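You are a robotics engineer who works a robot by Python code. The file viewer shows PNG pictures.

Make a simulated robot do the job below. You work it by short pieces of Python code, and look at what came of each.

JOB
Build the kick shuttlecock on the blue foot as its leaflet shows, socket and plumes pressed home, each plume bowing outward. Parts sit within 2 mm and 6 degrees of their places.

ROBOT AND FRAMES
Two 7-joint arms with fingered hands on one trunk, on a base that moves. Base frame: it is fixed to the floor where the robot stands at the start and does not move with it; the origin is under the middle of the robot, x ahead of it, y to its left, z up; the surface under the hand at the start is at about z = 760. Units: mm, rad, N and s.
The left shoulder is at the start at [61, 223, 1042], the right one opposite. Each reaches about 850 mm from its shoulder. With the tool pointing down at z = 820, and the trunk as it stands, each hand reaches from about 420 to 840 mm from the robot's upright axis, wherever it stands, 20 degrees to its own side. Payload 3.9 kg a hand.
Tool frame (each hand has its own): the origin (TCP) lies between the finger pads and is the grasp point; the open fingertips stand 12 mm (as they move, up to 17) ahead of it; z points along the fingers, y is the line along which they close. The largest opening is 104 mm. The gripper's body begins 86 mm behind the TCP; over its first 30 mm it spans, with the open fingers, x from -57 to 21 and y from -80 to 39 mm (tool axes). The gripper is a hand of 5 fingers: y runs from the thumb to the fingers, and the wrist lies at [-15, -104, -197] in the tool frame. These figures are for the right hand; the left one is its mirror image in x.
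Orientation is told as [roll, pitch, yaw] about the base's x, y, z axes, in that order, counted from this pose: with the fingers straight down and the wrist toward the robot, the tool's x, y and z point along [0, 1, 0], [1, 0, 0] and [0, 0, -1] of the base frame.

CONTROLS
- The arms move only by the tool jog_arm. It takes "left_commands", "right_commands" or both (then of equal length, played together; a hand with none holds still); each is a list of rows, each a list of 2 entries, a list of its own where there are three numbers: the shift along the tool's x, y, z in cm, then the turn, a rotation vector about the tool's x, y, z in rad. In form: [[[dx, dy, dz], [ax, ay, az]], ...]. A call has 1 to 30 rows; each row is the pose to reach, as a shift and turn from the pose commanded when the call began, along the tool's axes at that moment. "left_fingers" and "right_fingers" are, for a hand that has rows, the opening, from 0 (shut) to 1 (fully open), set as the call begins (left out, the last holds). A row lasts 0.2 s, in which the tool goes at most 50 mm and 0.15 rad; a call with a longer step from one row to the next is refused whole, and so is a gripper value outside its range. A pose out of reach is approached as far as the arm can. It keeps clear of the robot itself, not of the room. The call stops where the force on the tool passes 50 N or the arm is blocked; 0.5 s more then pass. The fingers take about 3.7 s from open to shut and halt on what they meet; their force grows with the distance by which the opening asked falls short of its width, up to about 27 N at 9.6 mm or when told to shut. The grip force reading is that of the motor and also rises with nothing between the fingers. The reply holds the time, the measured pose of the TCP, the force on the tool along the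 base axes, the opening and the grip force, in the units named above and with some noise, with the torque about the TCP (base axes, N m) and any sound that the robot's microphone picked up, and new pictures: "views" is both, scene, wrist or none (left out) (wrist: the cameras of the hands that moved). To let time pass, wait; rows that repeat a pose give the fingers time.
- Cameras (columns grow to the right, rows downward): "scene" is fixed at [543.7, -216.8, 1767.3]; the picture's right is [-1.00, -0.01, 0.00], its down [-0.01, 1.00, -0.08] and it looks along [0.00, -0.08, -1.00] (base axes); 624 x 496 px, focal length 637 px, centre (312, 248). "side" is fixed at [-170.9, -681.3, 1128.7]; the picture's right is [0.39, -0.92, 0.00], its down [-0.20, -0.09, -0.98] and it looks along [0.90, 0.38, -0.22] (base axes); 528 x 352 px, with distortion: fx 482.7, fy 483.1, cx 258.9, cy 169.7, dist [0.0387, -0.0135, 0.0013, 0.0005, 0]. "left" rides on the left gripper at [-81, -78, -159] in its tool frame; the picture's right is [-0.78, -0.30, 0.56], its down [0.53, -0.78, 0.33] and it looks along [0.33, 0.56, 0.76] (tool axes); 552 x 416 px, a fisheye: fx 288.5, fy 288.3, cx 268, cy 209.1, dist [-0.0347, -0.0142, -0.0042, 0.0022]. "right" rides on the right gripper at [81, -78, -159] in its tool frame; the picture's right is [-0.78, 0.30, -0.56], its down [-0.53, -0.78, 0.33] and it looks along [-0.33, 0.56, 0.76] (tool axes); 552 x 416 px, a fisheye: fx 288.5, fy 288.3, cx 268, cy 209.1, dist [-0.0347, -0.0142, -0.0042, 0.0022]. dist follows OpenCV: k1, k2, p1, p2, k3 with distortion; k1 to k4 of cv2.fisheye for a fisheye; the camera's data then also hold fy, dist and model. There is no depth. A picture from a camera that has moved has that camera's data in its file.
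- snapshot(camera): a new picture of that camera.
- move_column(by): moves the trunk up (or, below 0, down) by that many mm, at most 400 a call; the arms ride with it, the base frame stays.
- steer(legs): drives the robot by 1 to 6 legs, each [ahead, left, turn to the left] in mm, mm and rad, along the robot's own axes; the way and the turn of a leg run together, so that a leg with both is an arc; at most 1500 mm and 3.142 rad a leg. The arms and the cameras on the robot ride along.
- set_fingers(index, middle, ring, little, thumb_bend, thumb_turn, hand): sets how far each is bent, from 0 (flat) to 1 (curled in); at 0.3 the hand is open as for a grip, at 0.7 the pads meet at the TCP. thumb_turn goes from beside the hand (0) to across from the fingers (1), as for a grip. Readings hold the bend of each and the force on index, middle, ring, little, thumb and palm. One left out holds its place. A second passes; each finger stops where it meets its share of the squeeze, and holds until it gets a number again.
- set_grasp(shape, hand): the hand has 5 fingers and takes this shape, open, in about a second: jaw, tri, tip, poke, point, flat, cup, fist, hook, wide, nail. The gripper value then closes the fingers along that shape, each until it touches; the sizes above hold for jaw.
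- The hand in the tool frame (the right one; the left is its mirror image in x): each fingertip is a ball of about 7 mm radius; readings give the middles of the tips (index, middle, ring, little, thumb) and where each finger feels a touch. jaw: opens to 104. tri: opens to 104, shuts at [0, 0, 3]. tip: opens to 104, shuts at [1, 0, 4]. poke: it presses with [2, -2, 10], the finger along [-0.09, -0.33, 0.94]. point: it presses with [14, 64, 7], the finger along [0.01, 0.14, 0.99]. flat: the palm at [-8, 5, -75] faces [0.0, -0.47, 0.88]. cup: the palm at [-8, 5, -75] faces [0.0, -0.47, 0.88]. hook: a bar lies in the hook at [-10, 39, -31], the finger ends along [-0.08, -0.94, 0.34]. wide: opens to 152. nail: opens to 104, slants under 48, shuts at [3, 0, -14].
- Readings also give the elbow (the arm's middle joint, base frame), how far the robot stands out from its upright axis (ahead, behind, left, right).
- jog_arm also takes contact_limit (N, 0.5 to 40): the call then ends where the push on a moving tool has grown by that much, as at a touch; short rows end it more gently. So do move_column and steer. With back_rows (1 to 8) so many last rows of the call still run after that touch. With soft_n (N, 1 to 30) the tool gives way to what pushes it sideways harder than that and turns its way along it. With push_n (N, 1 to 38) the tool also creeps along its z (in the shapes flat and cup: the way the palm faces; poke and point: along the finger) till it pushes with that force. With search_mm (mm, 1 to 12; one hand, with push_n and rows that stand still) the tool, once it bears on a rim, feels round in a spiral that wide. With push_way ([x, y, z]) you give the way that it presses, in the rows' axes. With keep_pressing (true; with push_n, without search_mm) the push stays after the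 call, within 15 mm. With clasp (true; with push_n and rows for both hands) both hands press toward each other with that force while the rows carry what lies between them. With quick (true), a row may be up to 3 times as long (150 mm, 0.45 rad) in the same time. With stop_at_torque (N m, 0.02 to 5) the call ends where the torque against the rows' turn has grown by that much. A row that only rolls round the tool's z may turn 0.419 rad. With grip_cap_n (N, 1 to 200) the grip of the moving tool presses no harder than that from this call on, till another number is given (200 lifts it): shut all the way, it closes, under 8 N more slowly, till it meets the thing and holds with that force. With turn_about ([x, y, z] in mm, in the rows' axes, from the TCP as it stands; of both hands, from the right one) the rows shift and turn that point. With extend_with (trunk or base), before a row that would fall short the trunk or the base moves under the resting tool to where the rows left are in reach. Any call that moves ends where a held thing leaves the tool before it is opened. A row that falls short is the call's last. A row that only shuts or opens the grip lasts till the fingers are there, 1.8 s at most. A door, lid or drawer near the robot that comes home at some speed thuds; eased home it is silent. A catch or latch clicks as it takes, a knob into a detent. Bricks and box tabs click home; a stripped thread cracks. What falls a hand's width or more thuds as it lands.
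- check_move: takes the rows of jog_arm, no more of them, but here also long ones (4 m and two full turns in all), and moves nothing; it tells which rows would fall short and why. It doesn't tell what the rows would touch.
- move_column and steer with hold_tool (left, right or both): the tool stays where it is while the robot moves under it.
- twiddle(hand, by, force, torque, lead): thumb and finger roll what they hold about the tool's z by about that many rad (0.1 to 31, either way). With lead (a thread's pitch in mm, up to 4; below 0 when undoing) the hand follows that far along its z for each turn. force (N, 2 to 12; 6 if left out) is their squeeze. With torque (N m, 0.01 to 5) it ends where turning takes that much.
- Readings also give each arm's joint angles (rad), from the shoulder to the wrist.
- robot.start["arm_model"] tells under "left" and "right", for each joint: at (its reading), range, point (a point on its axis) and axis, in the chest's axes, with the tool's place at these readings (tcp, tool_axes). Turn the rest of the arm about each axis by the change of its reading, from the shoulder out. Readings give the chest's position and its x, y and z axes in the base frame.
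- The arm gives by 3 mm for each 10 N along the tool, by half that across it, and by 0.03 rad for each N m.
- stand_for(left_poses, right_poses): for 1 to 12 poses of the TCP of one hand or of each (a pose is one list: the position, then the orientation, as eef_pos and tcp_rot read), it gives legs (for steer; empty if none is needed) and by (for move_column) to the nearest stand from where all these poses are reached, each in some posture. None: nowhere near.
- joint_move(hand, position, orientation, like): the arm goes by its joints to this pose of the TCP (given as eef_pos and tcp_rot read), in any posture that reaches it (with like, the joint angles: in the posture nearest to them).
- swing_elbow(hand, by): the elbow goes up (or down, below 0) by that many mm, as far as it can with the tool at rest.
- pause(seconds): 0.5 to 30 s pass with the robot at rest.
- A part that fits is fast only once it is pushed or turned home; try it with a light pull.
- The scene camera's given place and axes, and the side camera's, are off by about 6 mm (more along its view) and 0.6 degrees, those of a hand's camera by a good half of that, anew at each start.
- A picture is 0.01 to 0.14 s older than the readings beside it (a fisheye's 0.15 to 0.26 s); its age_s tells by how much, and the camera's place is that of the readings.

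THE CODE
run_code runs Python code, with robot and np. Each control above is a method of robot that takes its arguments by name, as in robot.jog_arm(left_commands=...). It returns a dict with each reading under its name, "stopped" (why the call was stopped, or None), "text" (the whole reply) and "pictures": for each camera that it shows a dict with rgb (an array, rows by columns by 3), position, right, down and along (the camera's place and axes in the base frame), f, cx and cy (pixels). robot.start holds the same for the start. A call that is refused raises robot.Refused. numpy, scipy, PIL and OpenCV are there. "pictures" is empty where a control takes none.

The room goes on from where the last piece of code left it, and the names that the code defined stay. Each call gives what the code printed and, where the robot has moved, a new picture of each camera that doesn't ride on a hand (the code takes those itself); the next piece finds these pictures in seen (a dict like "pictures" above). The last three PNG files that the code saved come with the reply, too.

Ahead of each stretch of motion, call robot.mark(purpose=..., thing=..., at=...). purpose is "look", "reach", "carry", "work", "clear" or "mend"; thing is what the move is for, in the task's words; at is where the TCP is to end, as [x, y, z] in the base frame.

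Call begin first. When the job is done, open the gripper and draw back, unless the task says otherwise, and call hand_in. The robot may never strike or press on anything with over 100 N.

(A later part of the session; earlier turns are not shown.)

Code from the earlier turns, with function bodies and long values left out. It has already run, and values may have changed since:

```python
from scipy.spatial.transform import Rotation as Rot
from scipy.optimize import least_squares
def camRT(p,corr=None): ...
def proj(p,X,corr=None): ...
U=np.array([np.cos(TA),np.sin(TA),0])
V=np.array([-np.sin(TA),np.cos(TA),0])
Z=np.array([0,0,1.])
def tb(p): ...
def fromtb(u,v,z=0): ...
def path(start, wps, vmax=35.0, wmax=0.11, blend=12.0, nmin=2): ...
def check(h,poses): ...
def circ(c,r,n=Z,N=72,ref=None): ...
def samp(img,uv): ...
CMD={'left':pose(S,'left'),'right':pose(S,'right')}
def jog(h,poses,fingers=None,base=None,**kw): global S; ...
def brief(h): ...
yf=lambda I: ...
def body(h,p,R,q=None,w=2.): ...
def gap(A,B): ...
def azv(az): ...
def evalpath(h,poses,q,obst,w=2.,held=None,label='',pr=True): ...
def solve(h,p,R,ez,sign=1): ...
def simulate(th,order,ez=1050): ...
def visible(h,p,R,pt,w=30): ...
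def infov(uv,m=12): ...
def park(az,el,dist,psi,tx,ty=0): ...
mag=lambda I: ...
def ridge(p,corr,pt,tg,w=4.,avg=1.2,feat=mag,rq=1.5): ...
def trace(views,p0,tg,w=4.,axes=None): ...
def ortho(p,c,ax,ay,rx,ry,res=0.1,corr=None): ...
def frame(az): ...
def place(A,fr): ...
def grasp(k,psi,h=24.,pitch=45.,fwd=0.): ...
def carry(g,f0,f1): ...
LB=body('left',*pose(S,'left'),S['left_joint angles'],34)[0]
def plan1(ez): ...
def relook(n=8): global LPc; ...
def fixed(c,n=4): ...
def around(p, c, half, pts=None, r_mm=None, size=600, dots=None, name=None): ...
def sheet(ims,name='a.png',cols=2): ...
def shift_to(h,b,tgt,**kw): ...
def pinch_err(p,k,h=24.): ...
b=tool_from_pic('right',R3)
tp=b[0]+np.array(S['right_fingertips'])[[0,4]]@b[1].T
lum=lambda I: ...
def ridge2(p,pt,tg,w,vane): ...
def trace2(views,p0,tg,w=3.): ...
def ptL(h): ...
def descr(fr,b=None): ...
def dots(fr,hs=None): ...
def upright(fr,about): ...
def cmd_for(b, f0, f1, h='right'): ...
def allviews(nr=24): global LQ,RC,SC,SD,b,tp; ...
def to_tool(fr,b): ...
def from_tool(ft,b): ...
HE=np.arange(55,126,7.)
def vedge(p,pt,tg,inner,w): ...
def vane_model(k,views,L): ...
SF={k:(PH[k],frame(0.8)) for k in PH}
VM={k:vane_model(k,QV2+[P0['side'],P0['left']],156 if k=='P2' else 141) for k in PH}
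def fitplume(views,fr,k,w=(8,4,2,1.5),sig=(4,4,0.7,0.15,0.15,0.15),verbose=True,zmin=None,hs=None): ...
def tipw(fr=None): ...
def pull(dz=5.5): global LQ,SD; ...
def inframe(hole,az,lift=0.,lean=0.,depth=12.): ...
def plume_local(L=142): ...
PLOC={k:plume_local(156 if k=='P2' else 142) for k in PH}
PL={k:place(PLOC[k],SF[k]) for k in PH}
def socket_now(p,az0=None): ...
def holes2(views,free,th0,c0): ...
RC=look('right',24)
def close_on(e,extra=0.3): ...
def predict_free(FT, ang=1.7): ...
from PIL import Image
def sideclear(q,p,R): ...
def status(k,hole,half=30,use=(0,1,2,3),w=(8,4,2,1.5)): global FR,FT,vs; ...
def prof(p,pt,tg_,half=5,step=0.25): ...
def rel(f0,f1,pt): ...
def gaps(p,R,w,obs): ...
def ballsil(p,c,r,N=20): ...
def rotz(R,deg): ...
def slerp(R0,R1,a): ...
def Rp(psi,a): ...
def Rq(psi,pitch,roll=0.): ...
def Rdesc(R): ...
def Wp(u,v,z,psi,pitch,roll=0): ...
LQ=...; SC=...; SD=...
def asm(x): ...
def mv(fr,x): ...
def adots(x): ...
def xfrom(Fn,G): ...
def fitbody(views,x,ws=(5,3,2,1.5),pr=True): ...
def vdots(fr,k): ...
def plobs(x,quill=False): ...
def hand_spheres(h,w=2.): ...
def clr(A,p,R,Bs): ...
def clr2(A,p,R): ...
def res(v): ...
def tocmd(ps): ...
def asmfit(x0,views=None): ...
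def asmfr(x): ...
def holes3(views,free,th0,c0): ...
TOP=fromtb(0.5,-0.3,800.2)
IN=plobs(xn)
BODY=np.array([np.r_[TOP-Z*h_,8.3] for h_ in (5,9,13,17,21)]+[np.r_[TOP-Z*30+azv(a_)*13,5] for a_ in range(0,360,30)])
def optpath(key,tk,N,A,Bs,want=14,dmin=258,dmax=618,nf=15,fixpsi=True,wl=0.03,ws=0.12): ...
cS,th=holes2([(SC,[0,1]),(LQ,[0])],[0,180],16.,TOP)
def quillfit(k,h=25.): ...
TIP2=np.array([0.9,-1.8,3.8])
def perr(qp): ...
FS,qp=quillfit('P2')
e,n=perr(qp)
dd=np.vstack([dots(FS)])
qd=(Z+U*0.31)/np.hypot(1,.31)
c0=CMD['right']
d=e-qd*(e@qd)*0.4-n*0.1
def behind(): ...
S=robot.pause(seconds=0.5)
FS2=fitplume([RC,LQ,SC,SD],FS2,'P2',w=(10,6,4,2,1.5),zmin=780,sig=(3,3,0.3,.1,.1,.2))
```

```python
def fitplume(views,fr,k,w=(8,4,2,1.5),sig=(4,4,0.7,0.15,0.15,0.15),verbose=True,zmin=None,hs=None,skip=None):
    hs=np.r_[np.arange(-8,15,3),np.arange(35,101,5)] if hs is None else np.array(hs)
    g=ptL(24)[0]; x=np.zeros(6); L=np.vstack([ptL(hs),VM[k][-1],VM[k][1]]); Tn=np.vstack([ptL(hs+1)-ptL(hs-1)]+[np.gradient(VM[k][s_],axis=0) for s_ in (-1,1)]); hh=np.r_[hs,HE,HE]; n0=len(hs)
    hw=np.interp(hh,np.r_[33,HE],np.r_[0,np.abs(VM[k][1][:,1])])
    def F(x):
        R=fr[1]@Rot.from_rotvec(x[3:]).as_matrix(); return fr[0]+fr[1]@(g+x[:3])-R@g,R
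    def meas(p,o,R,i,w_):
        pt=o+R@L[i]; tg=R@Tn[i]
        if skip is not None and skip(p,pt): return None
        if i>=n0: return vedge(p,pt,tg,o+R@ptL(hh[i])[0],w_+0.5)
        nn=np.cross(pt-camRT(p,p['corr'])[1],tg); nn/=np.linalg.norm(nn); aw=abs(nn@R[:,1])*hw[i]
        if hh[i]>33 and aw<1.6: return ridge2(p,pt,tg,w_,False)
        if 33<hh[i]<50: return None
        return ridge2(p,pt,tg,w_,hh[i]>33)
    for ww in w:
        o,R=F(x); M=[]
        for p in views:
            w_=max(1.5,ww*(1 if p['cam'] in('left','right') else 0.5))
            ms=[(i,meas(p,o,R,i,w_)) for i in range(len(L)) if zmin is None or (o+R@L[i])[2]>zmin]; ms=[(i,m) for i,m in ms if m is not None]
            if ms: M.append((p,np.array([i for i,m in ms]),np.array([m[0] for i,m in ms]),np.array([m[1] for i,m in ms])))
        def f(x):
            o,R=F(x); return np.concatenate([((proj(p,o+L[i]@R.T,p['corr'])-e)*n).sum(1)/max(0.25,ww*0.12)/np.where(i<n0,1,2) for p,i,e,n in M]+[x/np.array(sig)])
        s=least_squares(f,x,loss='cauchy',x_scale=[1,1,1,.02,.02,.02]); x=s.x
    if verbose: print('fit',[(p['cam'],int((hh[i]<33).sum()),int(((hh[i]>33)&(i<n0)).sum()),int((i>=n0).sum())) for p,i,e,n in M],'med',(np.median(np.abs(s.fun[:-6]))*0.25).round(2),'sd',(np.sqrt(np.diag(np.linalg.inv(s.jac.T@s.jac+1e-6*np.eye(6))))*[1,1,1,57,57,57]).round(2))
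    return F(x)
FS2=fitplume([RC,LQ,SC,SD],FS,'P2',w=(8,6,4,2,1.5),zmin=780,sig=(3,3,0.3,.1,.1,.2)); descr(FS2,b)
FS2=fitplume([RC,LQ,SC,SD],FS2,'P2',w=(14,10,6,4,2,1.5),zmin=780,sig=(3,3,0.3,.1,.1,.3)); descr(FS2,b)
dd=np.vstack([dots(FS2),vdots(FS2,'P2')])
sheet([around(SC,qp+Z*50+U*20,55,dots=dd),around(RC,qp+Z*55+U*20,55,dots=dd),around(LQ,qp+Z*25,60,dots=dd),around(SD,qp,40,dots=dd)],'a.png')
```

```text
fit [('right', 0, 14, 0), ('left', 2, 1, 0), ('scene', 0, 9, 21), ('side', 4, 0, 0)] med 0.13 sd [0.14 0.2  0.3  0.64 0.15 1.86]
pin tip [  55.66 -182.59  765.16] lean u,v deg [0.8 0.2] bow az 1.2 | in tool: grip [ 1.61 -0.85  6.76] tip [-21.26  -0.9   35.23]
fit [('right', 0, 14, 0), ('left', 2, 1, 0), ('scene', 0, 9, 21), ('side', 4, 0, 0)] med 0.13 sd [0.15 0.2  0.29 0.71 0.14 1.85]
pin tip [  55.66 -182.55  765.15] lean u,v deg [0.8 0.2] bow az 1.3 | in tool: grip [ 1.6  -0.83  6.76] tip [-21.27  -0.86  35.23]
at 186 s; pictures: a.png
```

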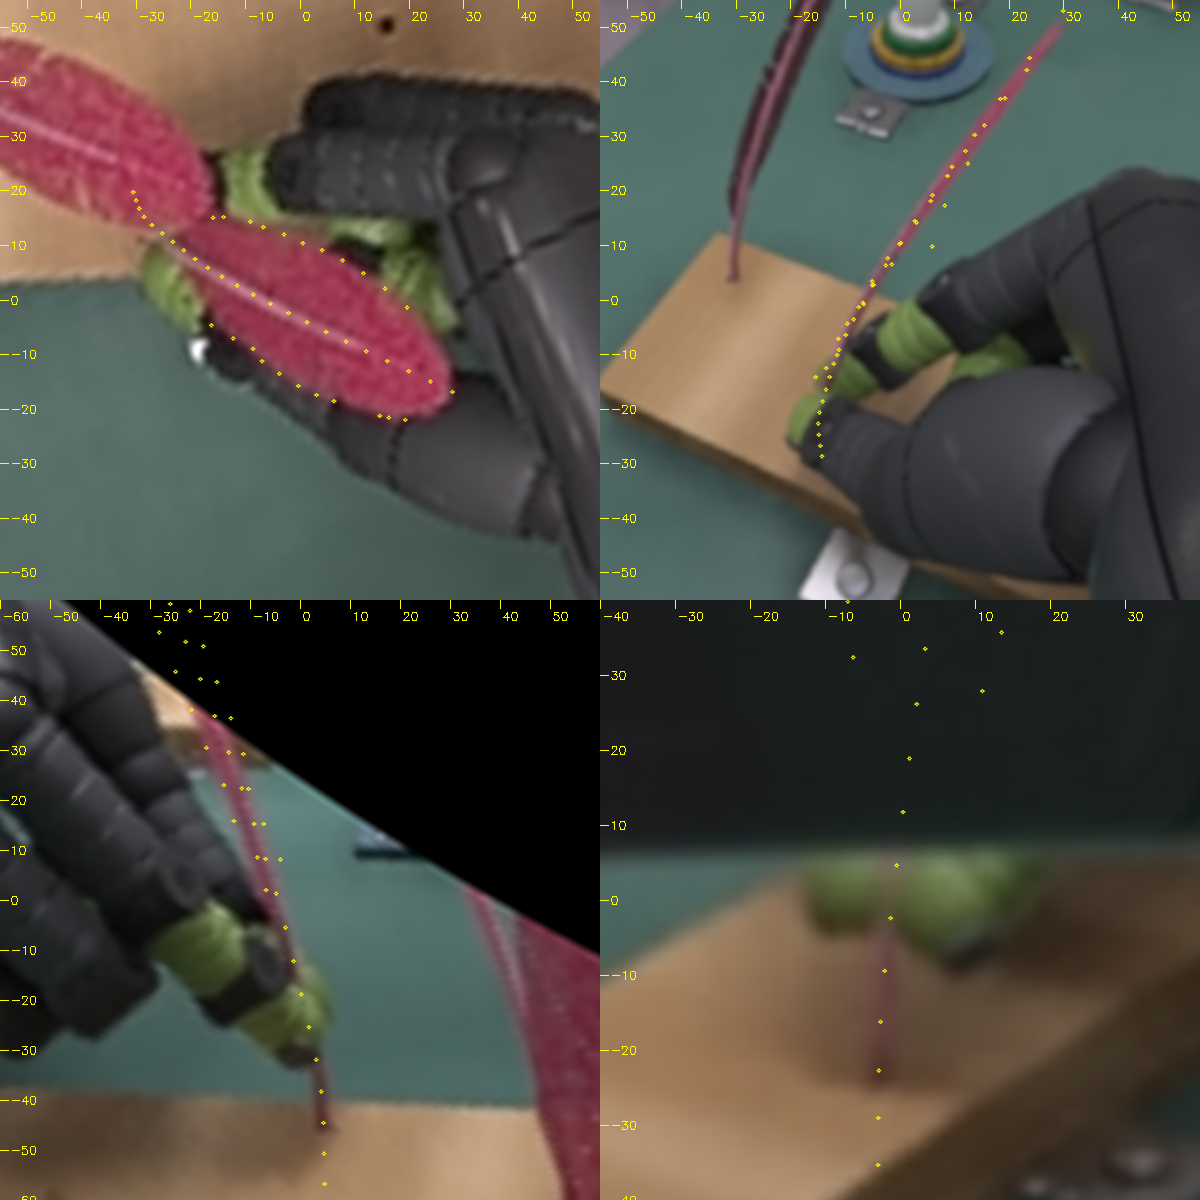

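```python
TH=15.3; TOP=fromtb(0.5,-0.3,800.2); hC=TOP+azv(TH)*4.6
FR=FS2; FT=to_tool(FR,b); held=place(PLOC['P2'],FT)
hov=inframe(hC+azv(TH)*13,TH,12+7); th3=carry(b,FR,hov); tin=carry(b,FR,inframe(hC,TH,0)); print(tb(th3[0]),Rdesc(th3[1]))
print('in:',gaps(*tin,(-0.7,-1),IN),'open:',gaps(*tin,(3,3),IN),gaps(*tin,(7,7),IN))
obs={'P1':PL['P1'],'in1':IN['in1'],'in2':IN['in2'],'left':LB,'body':BODY}
q0=np.array(S['right_joint angles'])
lift=[(b[0]+Z*k,b[1]) for k in (1,3.5,7,12,19)]
w=[(b[0]+Z*40+V*6,rotz(b[1],1)),(fromtb(62,-90,856),rotz(b[1],9)),(fromtb(48,-5,851),th3[1]),th3]
ps=lift+path(lift[-1],w,22,0.08,12)
q=evalpath('right',ps,q0,obs,w=2,held=held,label='jog'); print(q.round(2)); check('right',ps)
for ez in (940,970,1000,1030,1060):
    q=solve('right',*tin,ez); A,n=body('right',*tin,q); d_,j=gap(A,PL['P1']); Au=A[np.isin(n,['upper','forearm'])]; cam=camRT(SD,SD['corr'])[1]; dv=(hC+Z*15-cam); dv/=np.linalg.norm(dv); r=Au[:,:3]-cam
    print(ez,q.round(2),d_.round(),n[j],'side',(np.linalg.norm(r-np.outer(r@dv,dv),axis=1)-Au[:,3]).min().round())
```

```text
[ 25.946   7.247 847.375] [-167.4   46.4    0.2]
in: {'in1:index': 1.9, 'in2:thumb': 2.2} open: {'in1:index': 1.4, 'in2:thumb': 1.8} {'in1:index': 2.4, 'in2:thumb': 2.6}
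jog 18 ik True margin 0.05 j 6 elbow [ -65. -222.  981.] {'table': (37.0, 'thumb', 0), 'stand': (19.0, 'thumb', 0), 'leaf2': (39.5, 'wrist', 0), 'P1': (13.7, 'forearm', 17), 'in1': (10.6, 'index', 17), 'in2': (8.8, 'thumb', 17), 'left': (30.0, 'little', 15), 'body': (11.6, 'held', 17)}
[ 1.54  0.23 -1.16  0.6   2.08 -1.87 -0.75]
every row is in reach
940 [ 1.4   0.24 -0.88  0.73  1.84 -1.91 -0.67] -18.0 forearm side -24.0
970 [ 1.5   0.3  -1.21  0.73  2.14 -1.79 -0.72] -0.0 forearm side -12.0
1000 [ 1.61  0.32 -1.56  0.73  2.43 -1.7  -0.8 ] 18.0 forearm side -1.0
1030 [ 1.73  0.3  -1.9   0.73  2.72 -1.64 -0.9 ] 32.0 forearm side 11.0
1060 [ 1.87  0.21 -2.4   0.73  0.03  1.6   2.06] 50.0 forearm side 26.0
at 186 s; pictures: scene, side
```

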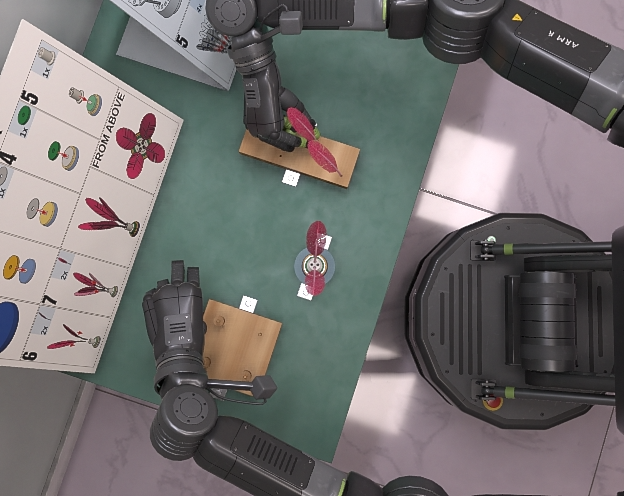

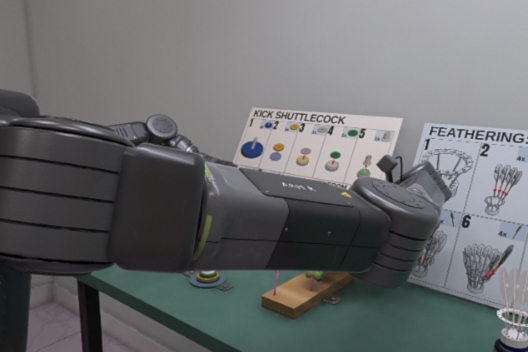

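```python
robot.mark(purpose='carry',thing='third plume',at=[float(x) for x in tin[0].round()])
c0=CMD['right']; off=c0[0]-b[0]; dR=b[1].T@c0[1]; print(off)
ps=lift+[(b[0]+Z*31+V*1,b[1]),(b[0]+Z*43+V*8,rotz(b[1],1)),(b[0]+Z*49+V*22,rotz(b[1],2.5))]
jog('right',tocmd(ps)); brief('right'); behind()
if not S['stopped'] and S['right_finger forces'][0]>1.5:
    S=robot.swing_elbow(hand='right',by=float(1040-S['right_elbow'][2])); brief('right'); behind()
vs=allviews(16); FR=fitplume(vs,from_tool(FT,b),'P2',w=(14,10,6,4,2,1.5),sig=(3,3,0.3,.1,.1,.2)); descr(FR,b); FT=to_tool(FR,b)
dd=np.vstack([dots(FR),vdots(FR,'P2')]); c=b[0]
sheet([around(SC,c+Z*50+U*20,55,dots=dd),around(RC,c+Z*55+U*20,55,dots=dd),around(LQ,c-Z*10,50,dots=dd),around(SD,c-Z*10,50,dots=dd)],'a.png')
```

```text
[-0.672 -1.346  0.862]
t 187.7 stop: None | pos [542.8, -453.1, 854.2] rot [0.78, 0.002, 1.283] err [ 0.2  0.3 -0.9] [-2. -1.  0.] F [0.6, 0.4, 0.8] w 0.0 g 2.7 ff [3.5, 0.0, 0.1, 0.0, 3.6, 0.0] elbow [351.1, -593.6, 979.4]
   q [1.496, 0.635, -1.122, 0.757, 2.155, -1.922, -0.74] tips [[0.6, 5.5, 5.6], [-9.4, -2.8, -54.3], [-0.5, -6.8, 3.4]] {'right_touch': [[2.5, 2.0, 5.2], None, None, None, [2.7, -1.5, 5.6]]}
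behind by touch -2.7
t 189.3 stop: None | pos [542.4, -452.9, 854.5] rot [0.781, 0.0, 1.284] err [-0.2  0.5 -0.6] [ 0. -1.  1.] F [-0.2, -1.3, 0.6] w 0.0 g 2.9 ff [3.5, 0.0, 0.0, 0.1, 3.6, 0.1] elbow [354.5, -597.8, 1042.0]
   q [1.766, 0.649, -1.873, 0.754, 2.686, -1.768, -0.927] tips [[0.6, 5.5, 5.6], [-9.4, -2.8, -54.3], [-0.5, -6.8, 3.4]] {'right_touch': [[3.0, 2.5, 5.0], None, None, None, [2.9, -0.8, 4.4]]}
behind by touch -2.6
pnp 192 med 0.11 [-1.453 -3.28   2.136] [-7.44   3.999  0.42 ]
tool by picture [ 542.073 -451.053  853.757] [0.776 0.006 1.283]
pnp 221 med 0.08 [-2.321  0.935  1.599] [-1.774  4.906 -0.619]
fit [('right', 0, 14, 0), ('scene', 4, 9, 22), ('side', 0, 8, 5)] med 0.15 sd [0.21 0.31 0.33 0.71 0.16 1.53]
pin tip [  53.93 -159.96  813.6 ] lean u,v deg [ 0.7 -0.4] bow az 3.1 | in tool: grip [ 1.8  -0.85  7.11] tip [-21.17  -0.47  35.5 ]
at 189 s; pictures: scene, side, a.png
```

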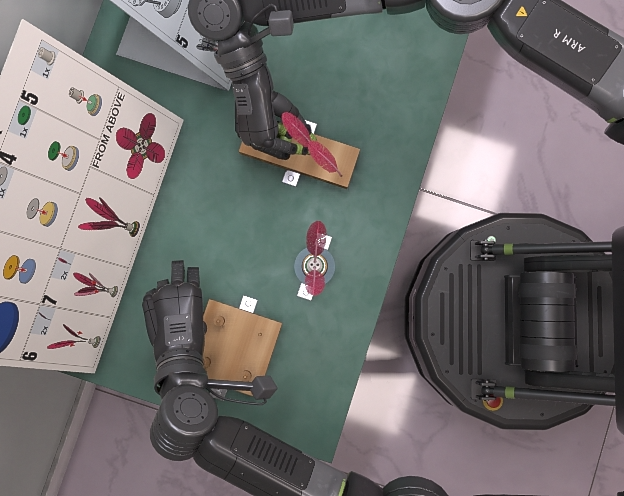

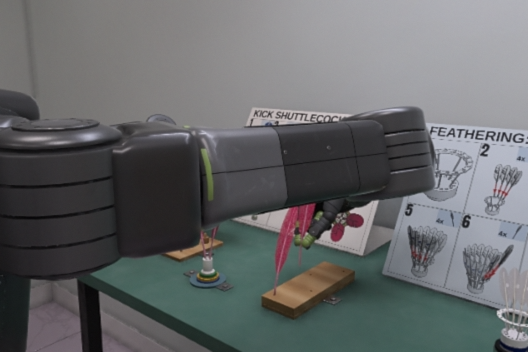

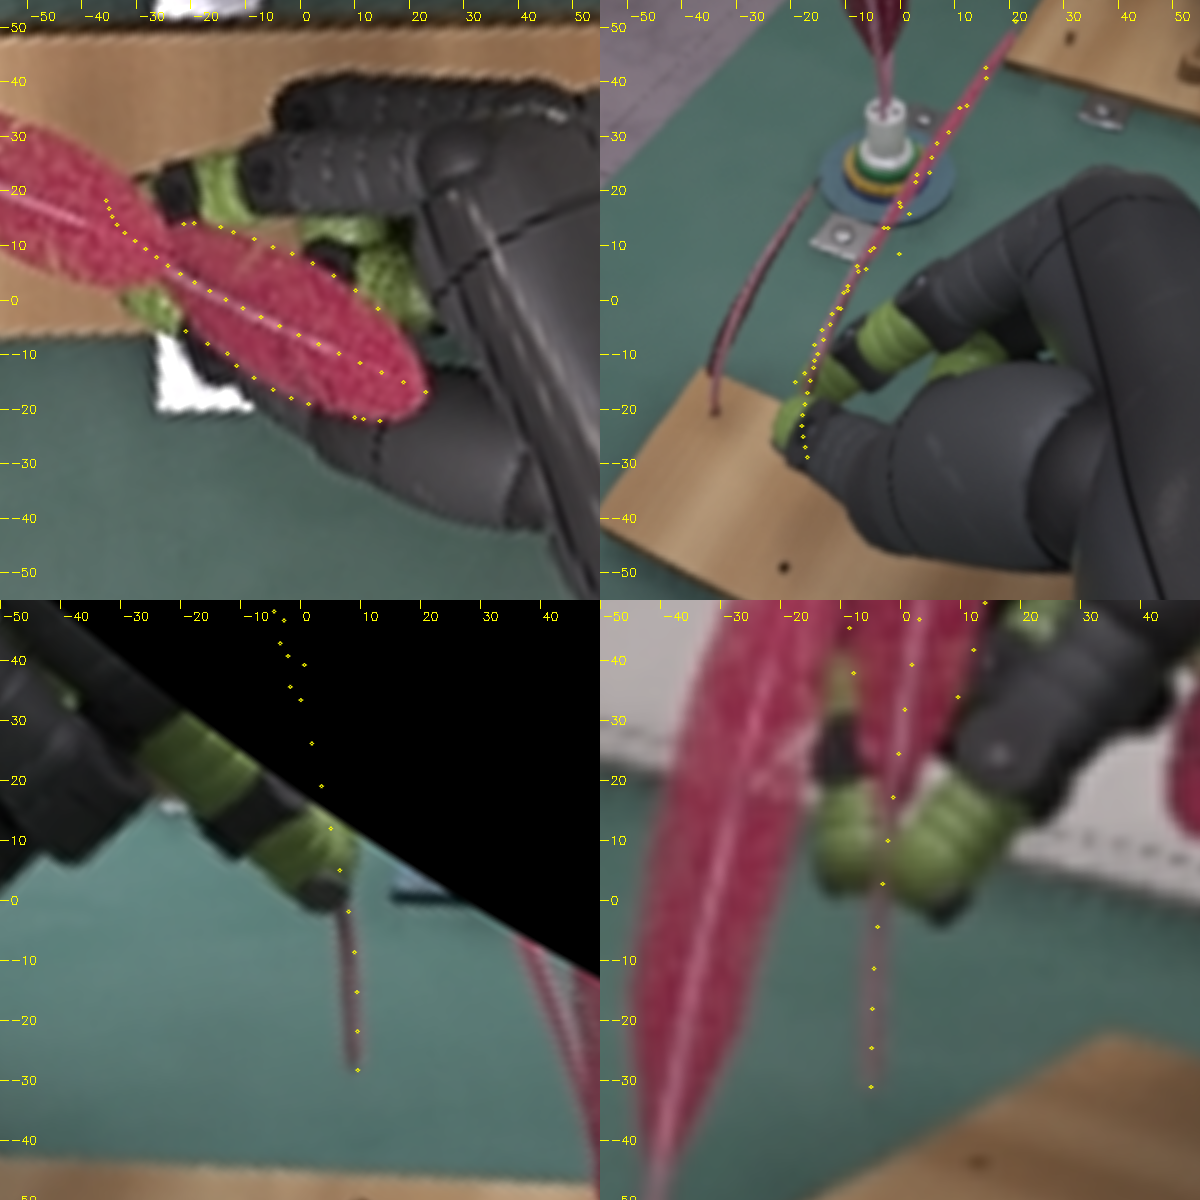

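```python
def ridge2(p,pt,tg,w,vane):
    if vane:
        m=ridge(p,p['corr'],pt,tg,w,avg=2.5,feat=lum,rq=1.0)
        if m is None: return None
        off=3.2*p['f']/np.linalg.norm(pt-camRT(p,p['corr'])[1])+1.0
        return m if mag(samp(p['rgb'],np.array([m[0]+m[1]*off,m[0]-m[1]*off]))).min()>25 else None
    m=ridge(p,p['corr'],pt,tg,w)
    if m is None: return None
    v=mag(samp(p['rgb'],np.array([m[0],m[0]+m[1]*4.5,m[0]-m[1]*4.5])))
    return m if v[0]>6 or (v[0]-v[1:].max()>11 and v[1:].max()<-8) else None
FR=fitplume(vs,FR,'P2',w=(4,2,1.5),sig=(3,3,0.3,.1,.1,.2)); descr(FR,b); FT=to_tool(FR,b); held=place(PLOC['P2'],FT)
th3=carry(b,FR,hov); q0=np.array(S['right_joint angles'])
w=[(fromtb(62,-90,857),rotz(b[1],6)),(fromtb(46,-4,851),th3[1]),th3]
ps=path(b,w,22,0.08,12); ps=ps[:-1]+[((ps[-2][0]*0.3+ps[-1][0]*0.7),th3[1])]+[th3]*4
q=evalpath('right',ps,q0,obs,w=2,held=held,label='jog'); print(q.round(2))
c0=CMD['right']; off=c0[0]-b[0]; dR=b[1].T@c0[1]; print(off)
if check('right',tocmd(ps)):
    jog('right',tocmd(ps)); brief('right'); behind()
    ob={k:obs[k] for k in ('P1','in1','in2','left')}
    status('P2',hC,30)
```

```text
fit [('right', 0, 14, 0), ('left', 8, 0, 0), ('scene', 3, 9, 22), ('side', 8, 8, 5)] med 0.14 sd [0.13 0.14 0.29 0.49 0.14 1.36]
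pin tip [  54.62 -159.68  813.62] lean u,v deg [ 0.3 -0.6] bow az 3.2 | in tool: grip [ 1.52 -0.66  6.78] tip [-21.65  -0.2   35.  ]
jog 15 ik True margin 0.09 j 6 elbow [ -63. -219.  995.] {'P1': (14.6, 'held', 0), 'in1': (10.6, 'index', 11), 'in2': (8.8, 'thumb', 14), 'left': (29.6, 'palm', 9), 'body': (11.6, 'held', 11)}
[ 1.59  0.23 -1.36  0.56  2.25 -1.84 -0.79]
[ 0.535 -2.334  1.301]
every row is in reach
t 192.9 stop: None | pos [556.5, -282.5, 848.6] rot [0.777, 0.009, 1.491] err [ 0.2  1.  -0.1] [ 1. -0. -3.] F [0.9, 0.1, -0.4] w 0.0 g 3.2 ff [3.6, 0.0, 0.0, 0.0, 3.7, 0.0] elbow [402.3, -481.4, 1018.8]
   q [1.679, 0.257, -1.653, 0.606, 2.522, -1.768, -0.829] tips [[0.6, 5.5, 5.6], [-9.4, -2.8, -54.3], [-0.5, -6.8, 3.4]] {'left_mean force': [0.04, -0.12, 0.04], 'right_mean force': [-0.02, -0.02, -0.15], 'right_touch': [[2.9, 1.7, 5.6], None, None, None, [2.3, -0.8, 5.5]]}
behind by touch -2.7
pnp 83 med 0.08 [ 0.322 -2.486  1.908] [-5.009  5.073  1.128]
tool by picture [ 556.293 -280.062  847.421] [0.773 0.015 1.489]
pnp 151 med 0.07 [-2.101  0.9    1.607] [-1.72   6.536 -1.371]
fit [('right', 0, 12, 1), ('left', 8, 3, 0), ('scene', 0, 10, 22), ('side', 8, 1, 0)] med 0.16 sd [0.16 0.26 0.51 0.52 0.15 1.37]
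pin tip [ 17.7    6.25 807.18] lean u,v deg [ 0.6 -2.6] bow az 23.2 | in tool: grip [ 1.29 -1.28  6.69] tip [-21.91   0.41  34.84]
hole [  4.94   0.91 800.2 ]
{'P1': (38.0, 'forearm'), 'in1': (10.6, 'index'), 'in2': (9.5, 'thumb'), 'left': (29.9, 'palm')}
at 193 s; pictures: scene, side, a.png
```

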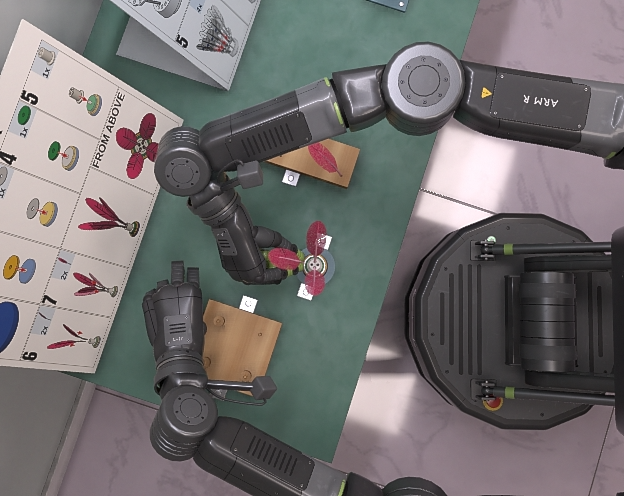

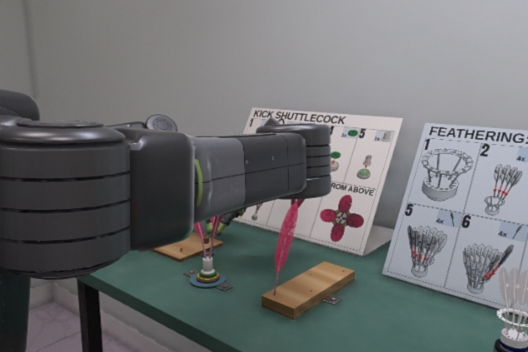

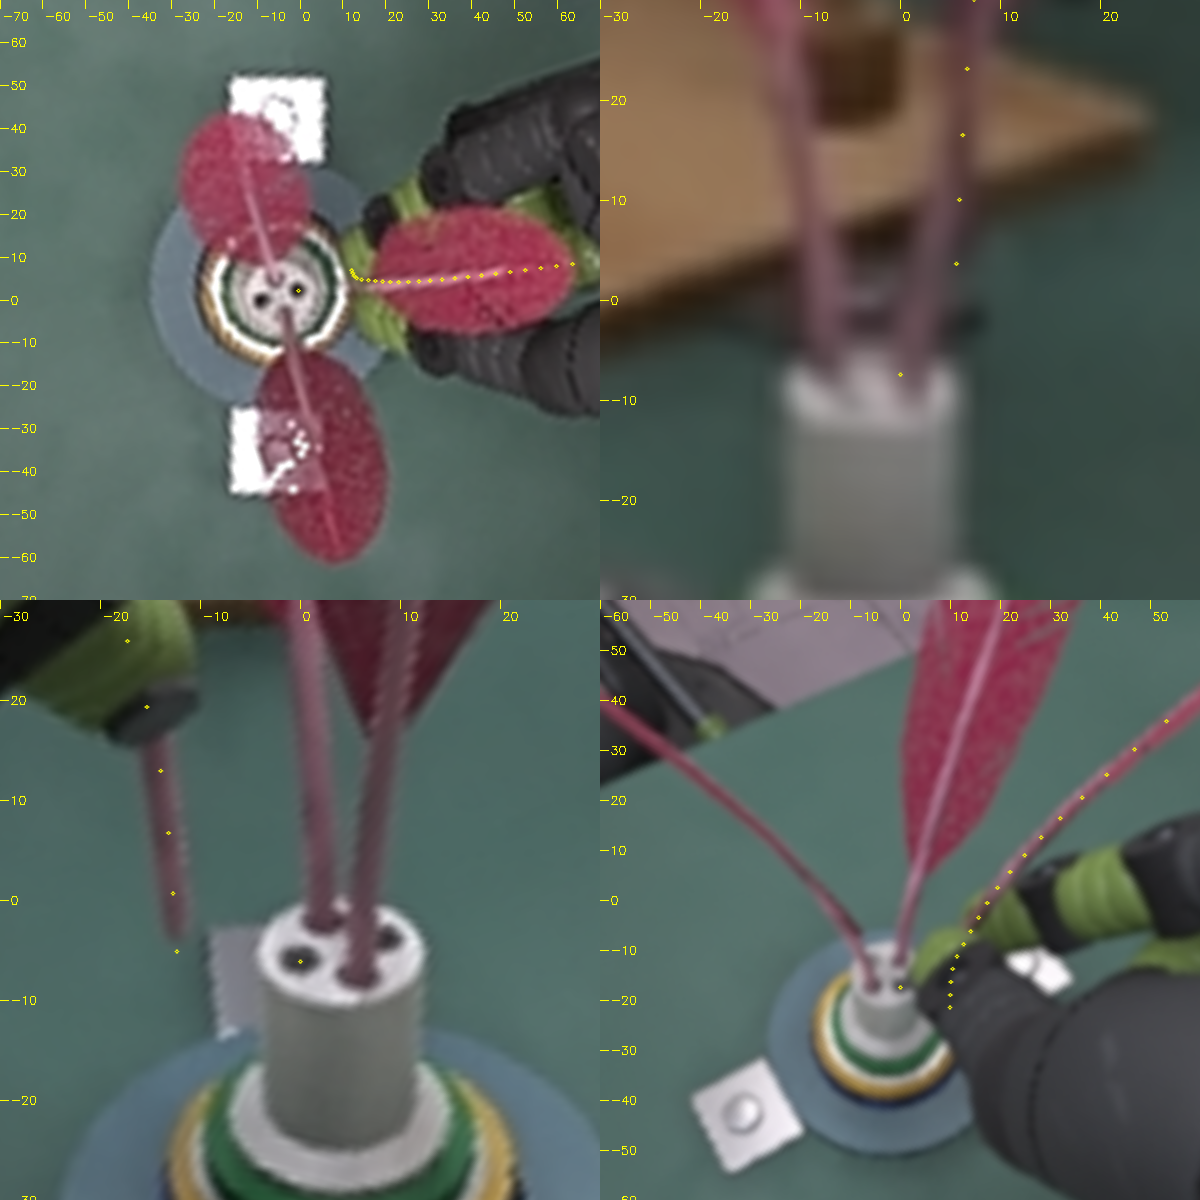

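```python
FTbad=FT
FT0=(held[0,:3]*0,None)
# recover the tool-frame pose measured at the stand from 'held'
Ploc=PLOC['P2'][:,:3]; Rr=Rot.align_vectors(held[:,:3]-held[:,:3].mean(0),Ploc-Ploc.mean(0))[0].as_matrix(); FT0=(held[:,:3].mean(0)-Rr@Ploc.mean(0),Rr)
Fa=from_tool(FT0,b); descr(Fa,b)
Fb=fitplume([RC,LQ,SC],Fa,'P2',w=(6,4,2,1.5),sig=(3,3,0.3,.1,.1,.1)); descr(Fb,b)
cS,th=holes3([(SC,[0,1]),(LQ,[0])],[0,180],TH,TOP); print('socket',tb(cS),th)
xh=asmfit(np.r_[tb(TOP)[:2],760,0,0,TH])
dd=np.vstack([dots(Fb),vdots(Fb,'P2')]); c=b[0]
sheet([around(SC,c+Z*50+U*10,45,dots=dd),around(RC,c+Z*55+U*20,55,dots=dd),around(LQ,c+Z*10,70,dots=dd),around(LQ,hC+Z*8+U*6,16,dots=np.vstack([dd,circ(hC,2.3,N=12)[0]]))],'a.png')
Image.fromarray(RC['rgb']).resize((1104,832)).save('b.png')
```

```text
pin tip [ 17.55   5.59 807.26] lean u,v deg [ 0.1 -0.1] bow az 15.0 | in tool: grip [ 1.52 -0.66  6.78] tip [-21.65  -0.2   35.  ]
fit [('right', 0, 10, 2), ('left', 7, 3, 0), ('scene', 0, 11, 22)] med 0.1 sd [0.12 0.25 0.4  0.58 0.14 1.44]
pin tip [ 17.83   4.68 807.12] lean u,v deg [ 0.4 -1.2] bow az 20.4 | in tool: grip [ 1.35 -2.05  6.84] tip [-21.81  -1.15  35.06]
socket [  0.483  -0.31  800.433] 14.388012972054819
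fit [('right', 4, 11, 22), ('scene', 2, 11, 22)] med 0.06 sd [0.36 0.24 0.57 0.32 0.33 0.63]
fit [('right', 4, 11, 1), ('scene', 4, 6, 16)] med 0.07 sd [0.33 0.13 1.2  0.5  0.21 1.38]
[  0.15   0.08 760.     0.19  -0.16  15.71] [  0.79  -0.06 760.79  -0.7   -0.46  18.04]
at 193 s; pictures: a.png, b.png
```

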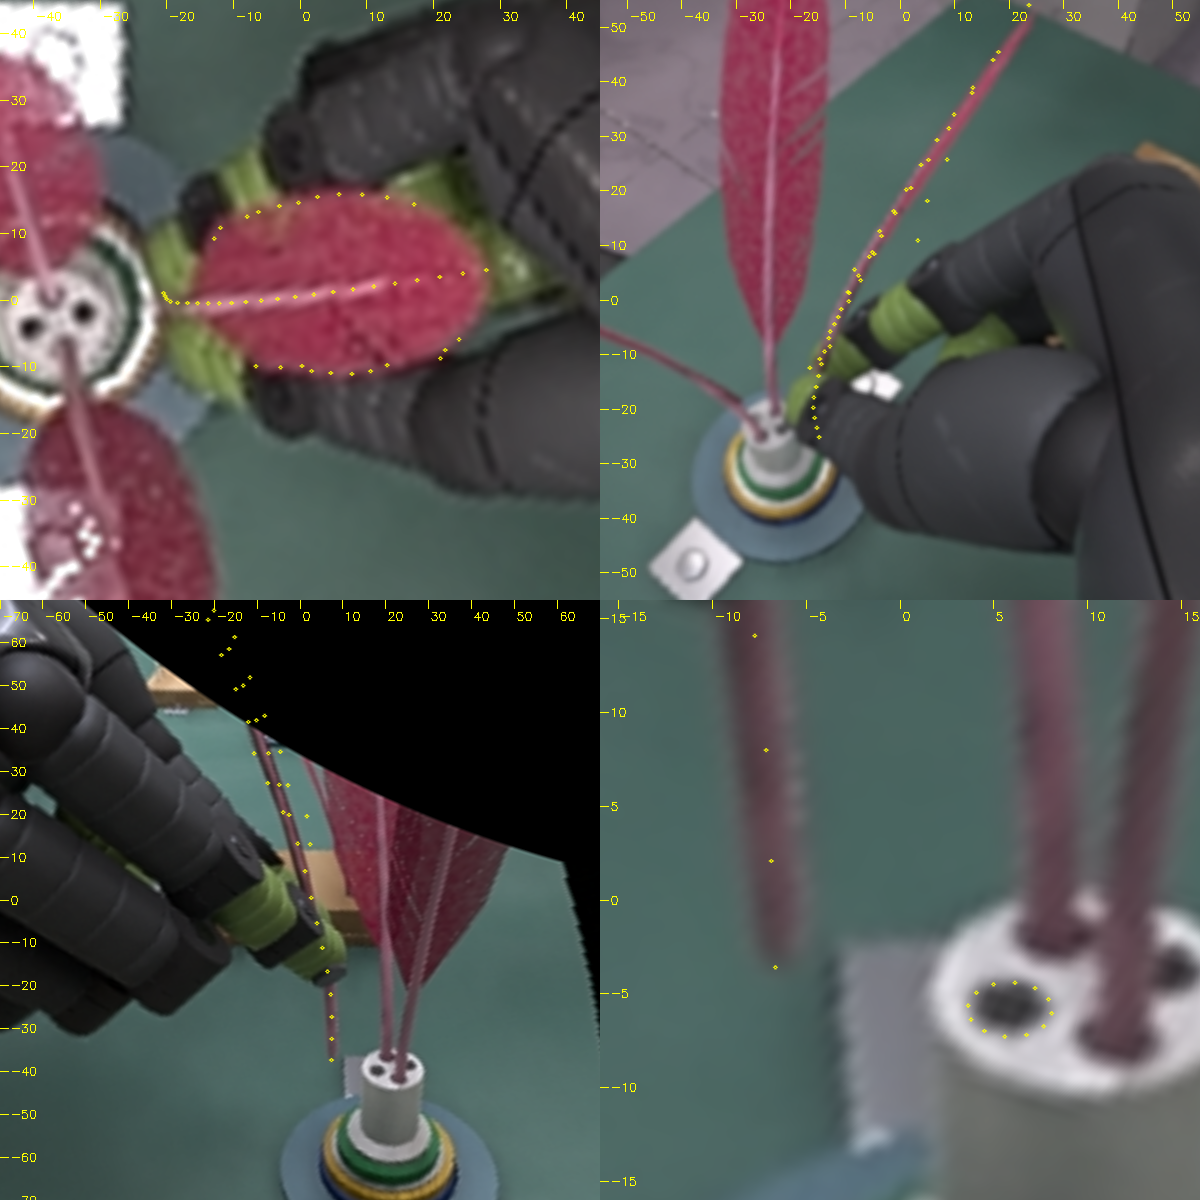

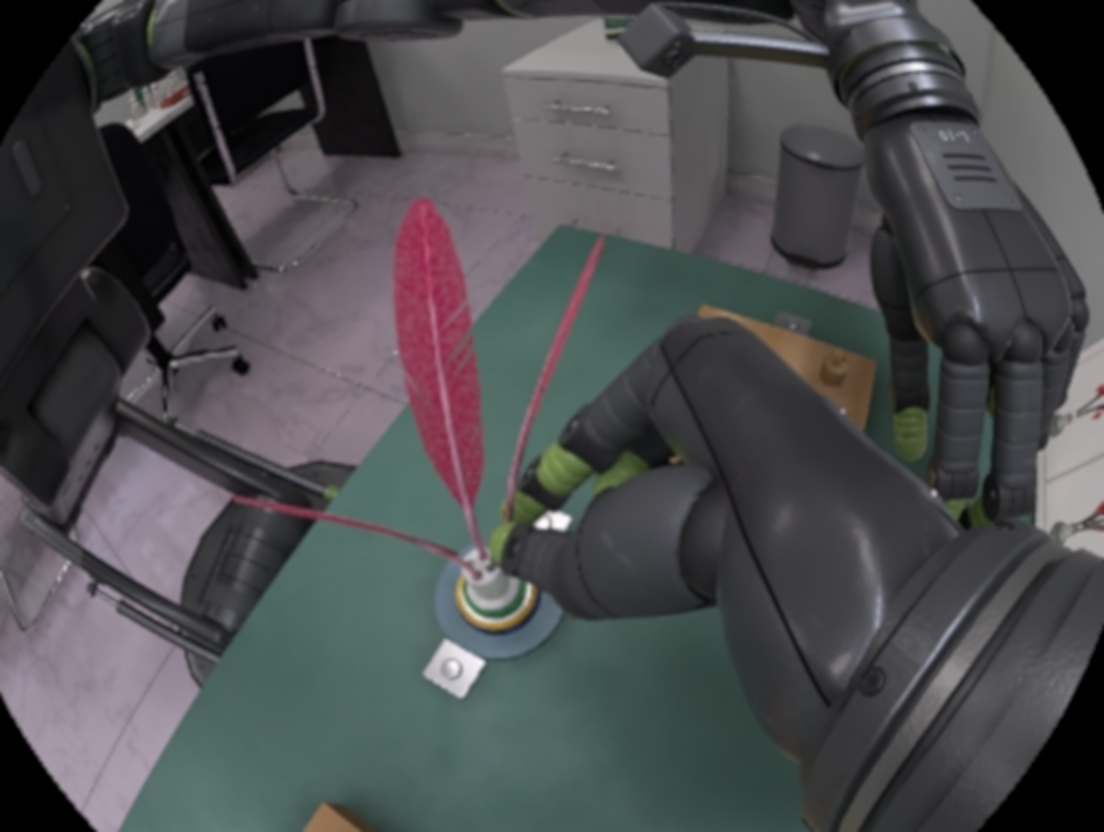

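```python
def widths(p,fr,k,hs):
    out=[]; cam=camRT(p,p['corr'])[1]
    for h in hs:
        pt=fr[0]+fr[1]@ptL(h)[0]; tg=fr[1]@(ptL(h+1)-ptL(h-1))[0]; tg/=np.linalg.norm(tg)
        m=ridge(p,p['corr'],pt,tg,3,rq=3.5)
        uv=proj(p,pt,p['corr'])[0]; nn=np.cross(pt-cam,tg); nn/=np.linalg.norm(nn); sc=abs((proj(p,pt+nn,p['corr'])[0]-uv)@m[1]) if m is not None else 1
        hw=np.interp(h,np.r_[33,HE],np.r_[0,(np.abs(VM[k][1][:,1])+np.abs(VM[k][-1][:,1]))/2])
        out.append((h,np.nan if m is None else m[2]/sc,2*hw*(nn@fr[1][:,1])))
    return np.array(out).T.round(1)
def twist(fr,deg):
    g=fr[0]+fr[1]@ptL(24)[0]; a=fr[1]@(ptL(100)-ptL(10))[0]; a/=np.linalg.norm(a); M=Rot.from_rotvec(a*np.radians(deg)).as_matrix(); return g+M@(fr[0]-g),M@fr[1]
print(VM['P2'][1].round(1).T,VM['P2'][-1].round(1).T)
for p,hs in ((LQ,np.arange(40,90,6)),(RC,np.arange(40,150,8))):
    w_=widths(p,Fa,'P2',hs); print(p['cam']); print(w_[:2])
    for dg in (-5,0,5): print(dg,widths(p,twist(Fa,dg),'P2',hs)[2])
```

```text
[[ 15.2  17.1  22.   24.3  27.9  31.1  34.4  37.8  41.2  44.7  48.2]
 [ 10.6  12.3  13.   13.6  13.9  13.9  14.3  14.1  13.4  12.3  10.6]
 [ 55.   62.   69.   76.   83.   90.   97.  104.  111.  118.  125. ]] [[ 14.4  18.3  21.9  23.4  26.4  29.7  32.8  35.7  43.6  44.9  47.5]
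 [-10.1 -10.9 -11.1 -11.6 -12.2 -12.6 -12.5 -11.7 -12.7 -11.1  -9.6]
 [ 55.   62.   69.   76.   83.   90.   97.  104.  111.  118.  125. ]]
left
[[40.  46.  52.  58.  64.  70.  76.  82.  88. ]
 [ 4.6  3.4  2.6  2.5  2.7  2.6  nan  nan  nan]]
-5 [0.4 0.6 0.6 0.7 0.5 0.4 0.3 0.1 0.1]
0 [1.  1.7 2.1 2.6 2.5 2.5 2.4 2.4 2.4]
5 [1.6 2.7 3.6 4.4 4.5 4.6 4.6 4.6 4.7]
right
[[ 40.   48.   56.   64.   72.   80.   88.   96.  104.  112.  120.  128.  136.  144. ]
 [  2.4   2.7   2.6   2.3   2.1   2.3   2.3   2.2   2.2   2.3   2.1   2.1   1.8   nan]]
-5 [2.3 4.1 4.5 3.9 2.9 2.7 2.4 2.1 1.6 1.6 1.1 1.  1.  0.9]
0 [ 1.7  2.9  2.7  1.8  0.8  0.5  0.1 -0.2 -0.6 -0.6 -0.8 -0.8 -0.8 -0.9]
5 [ 1.2  1.7  0.8 -0.2 -1.4 -1.8 -2.2 -2.5 -2.8 -2.8 -2.8 -2.5 -2.5 -2.6]
at 193 s; pictures: none, as the robot has not moved
```

```python
FR=(Fa[0]+fromtb(17.8,5.0,807.2)-tipw(Fa),Fa[1]); FT=to_tool(FR,b); FT3=FT
c0=CMD['right']; d=hC+Z*1.5-tipw()
ps=[(c0[0]+d*[1,1,0]*k+Z*d[2]*m,c0[1]) for k,m in ((0.35,0.3),(0.72,0.6),(0.93,0.85),(1,1),(1,1),(1,1),(1,1))]
jog('right',ps); brief('right'); behind()
def status2(k,hole,FTk,half=14):
    global vs,FR
    vs=allviews(); FR=from_tool(FTk,b); print('carried: ',end=''); descr(FR,b)
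    Fb=fitplume([RC,LQ,SC],FR,k,w=(3,2,1.5),zmin=hole[2]+1.5,sig=(3,3,0.5,.1,.1,.1)); descr(Fb,b); print('hole',tb(hole).round(2))
    A,n=body('right',*b,S['right_joint angles'],(-0.7,-1)); print({k:(round(float(gap(A,B)[0]),1),str(n[gap(A,B)[1]])) for k,B in ob.items()})
    dd=np.r_[dots(FR),[hole]]
    sheet([around(SC,hole+Z*40,70,dots=dd),around(SD,hole+Z*8,30,dots=dd),around(LQ,hole+Z*8,half,dots=dd),around(RC,hole+Z*40,60,dots=dd)],'a.png'); return Fb
Fb=status2('P2',hC,FT3)
```

```text
t 194.4 stop: None | pos [541.9, -283.0, 843.8] rot [0.777, 0.009, 1.491] err [-0.9  0.5  0.6] [ 1. -0. -3.] F [-0.4, 0.8, 0.6] w 0.0 g 3.5 ff [3.5, 0.0, 0.0, 0.0, 3.6, 0.0] elbow [400.9, -502.1, 1011.5]
   q [1.67, 0.33, -1.644, 0.759, 2.515, -1.698, -0.787] tips [[0.6, 5.5, 5.6], [-9.4, -2.8, -54.3], [-0.5, -6.8, 3.4]] {'left_mean force': [-0.01, -0.13, 0.11], 'right_mean force': [-0.01, -0.08, 0.42], 'right_touch': [[2.5, 2.0, 4.7], None, None, None, [3.6, -0.5, 5.5]]}
behind by touch -2.9
pnp 88 med 0.09 [ 0.538 -2.69   3.522] [-4.45   1.358  0.423]
tool by picture [ 541.62  -280.67   841.435] [0.775 0.015 1.489]
pnp 139 med 0.12 [-2.089  0.847  1.802] [-2.408  7.308 -1.579]
carried: pin tip [  3.91   0.   801.23] lean u,v deg [ 0.2 -0. ] bow az 15.0 | in tool: grip [ 1.39 -1.29  6.75] tip [-21.78  -0.83  34.97]
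fit [('right', 0, 7, 1), ('left', 7, 0, 0), ('scene', 0, 9, 22)] med 0.15 sd [0.23 0.39 0.52 0.85 0.22 2.05]
pin tip [  2.44   0.27 801.07] lean u,v deg [ 1.2 -1.3] bow az 20.6 | in tool: grip [ 1.93 -1.35  7.57] tip [-20.91  -0.24  36.04]
hole [  4.94   0.91 800.2 ]
{'P1': (34.1, 'forearm'), 'in1': (0.4, 'index'), 'in2': (-0.2, 'thumb'), 'left': (43.6, 'palm')}
at 194 s; pictures: scene, side, a.png
```

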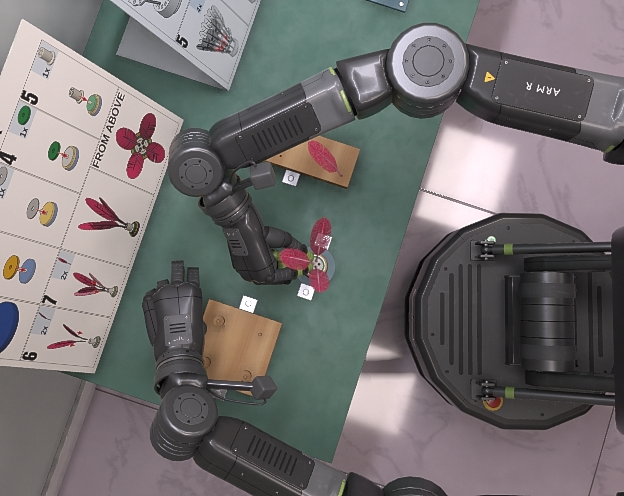

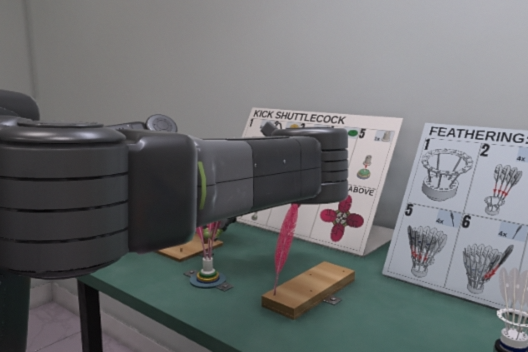

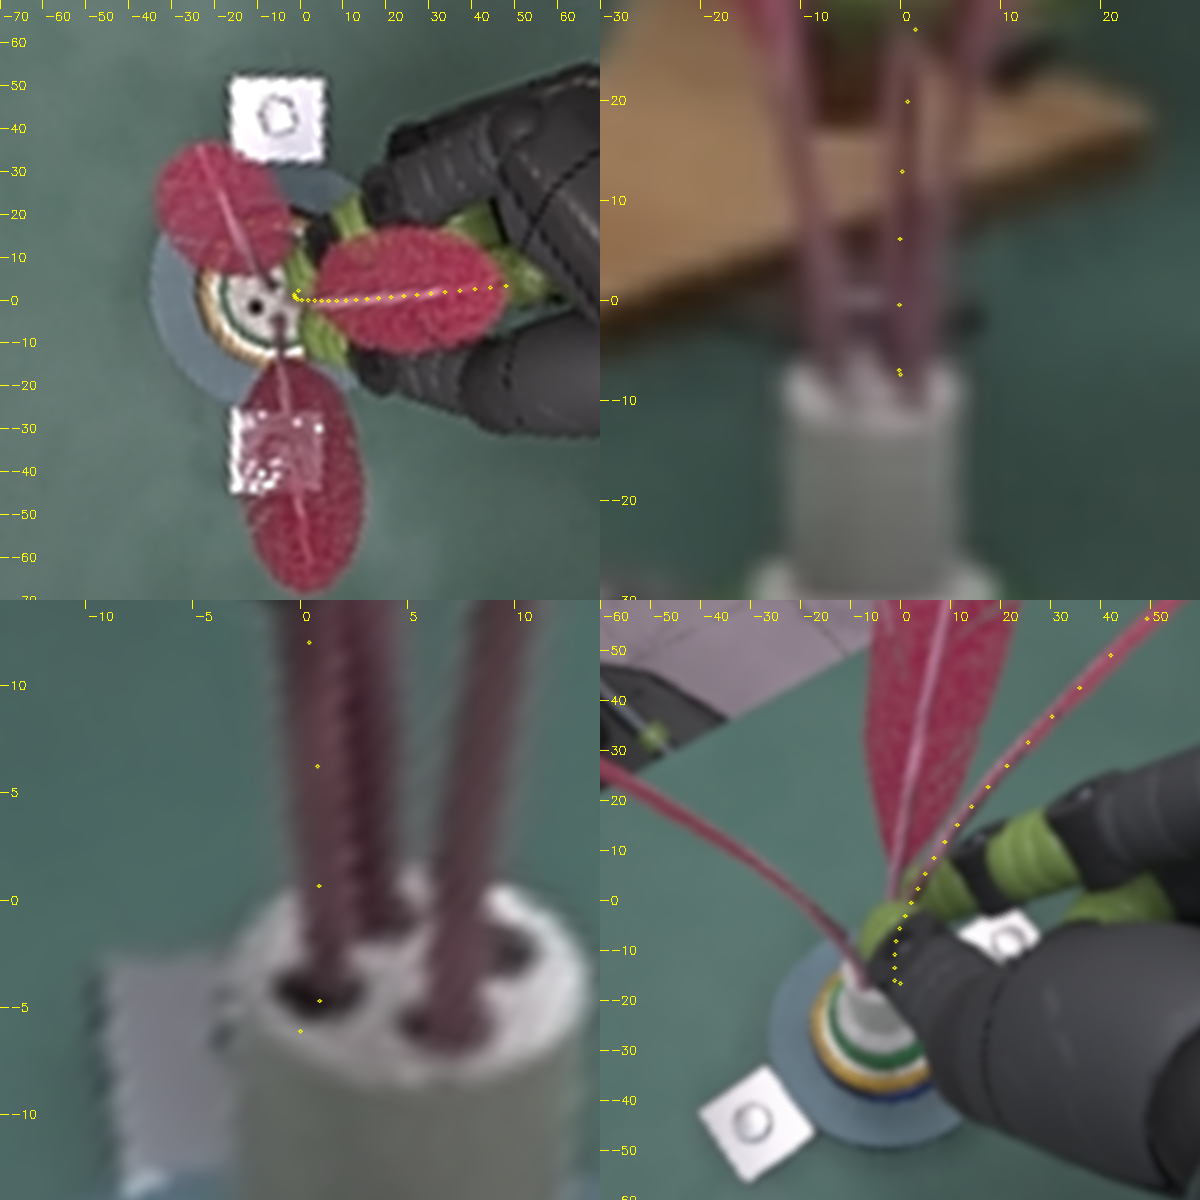

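```python
xt=asmfit(np.array([0.5,-0.3,760.8,-1.5,-2,TH]))
cS,th=holes3([(SC,[1]),(LQ,[0,1])],[0,180],TH,TOP+fromtb(-1,-1.5,0.8)-fromtb(0,0,0)); print('socket',tb(cS),th)
er,et=azv(TH),azv(TH+90)
def rt(p): d=p-TOP; return np.array([d@er,d@et,d[2]]).round(1)
print('tips r,t,h',rt(tp[0]),rt(tp[1]))
A=PLOC['P3']; print(A[(A[:,2]>28)&(A[:,2]<62)&(A[:,1]>0)][:, :3].round(1).tolist())
sheet([around(SC,TOP+Z*38,30,dots=np.vstack([ballsil(SC,t_,7) for t_ in tp])),around(RC,TOP+Z*38,30,dots=np.vstack([ballsil(RC,t_,7) for t_ in tp])),around(LQ,TOP+Z*38,30,dots=np.vstack([ballsil(LQ,t_,7) for t_ in tp])),around(SD,TOP+Z*30,30,dots=np.vstack([ballsil(SD,t_,7) for t_ in tp]))],'a.png')
```

```text
fit [('right', 0, 11, 20), ('scene', 0, 10, 22)] med 0.07 sd [0.68 0.42 0.73 0.43 0.6  0.7 ]
fit [('right', 4, 9, 2), ('scene', 4, 4, 18)] med 0.09 sd [0.24 0.13 0.84 0.37 0.15 1.  ]
[ -1.26   0.68 760.3   -1.02  -2.06  16.43] [  1.37   0.29 761.27  -3.04  -2.65  19.02]
socket [ -0.861  -2.103 800.831] 13.349947833610017
tips r,t,h [ 8.2  6.1 37.6] [10.  -6.3 38.6]
[[8.7, 0.9, 34.0], [9.3, 1.3, 36.0], [9.9, 1.8, 38.0], [10.5, 2.2, 40.0], [11.1, 2.6, 42.0], [11.8, 3.1, 44.0], [12.4, 3.5, 46.0], [13.1, 4.0, 48.0], [13.8, 4.4, 50.0], [14.5, 4.8, 52.0], [15.3, 5.3, 54.0], [16.0, 5.7, 56.0], [16.8, 6.2, 58.0], [17.5, 6.2, 60.0], [8.8, 1.8, 34.0], [9.4, 2.6, 36.0], [10.1, 3.5, 38.0], [10.7, 4.4, 40.0], [11.4, 5.3, 42.0], [12.1, 6.2, 44.0], [12.8, 7.0, 46.0], [13.5, 7.9, 48.0], [14.2, 8.8, 50.0], [15.0, 9.7, 52.0], [15.8, 10.5, 54.0], [16.6, 11.4, 56.0], [17.4, 12.3, 58.0], [18.2, 12.5, 60.0]]
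at 194 s; pictures: a.png
```

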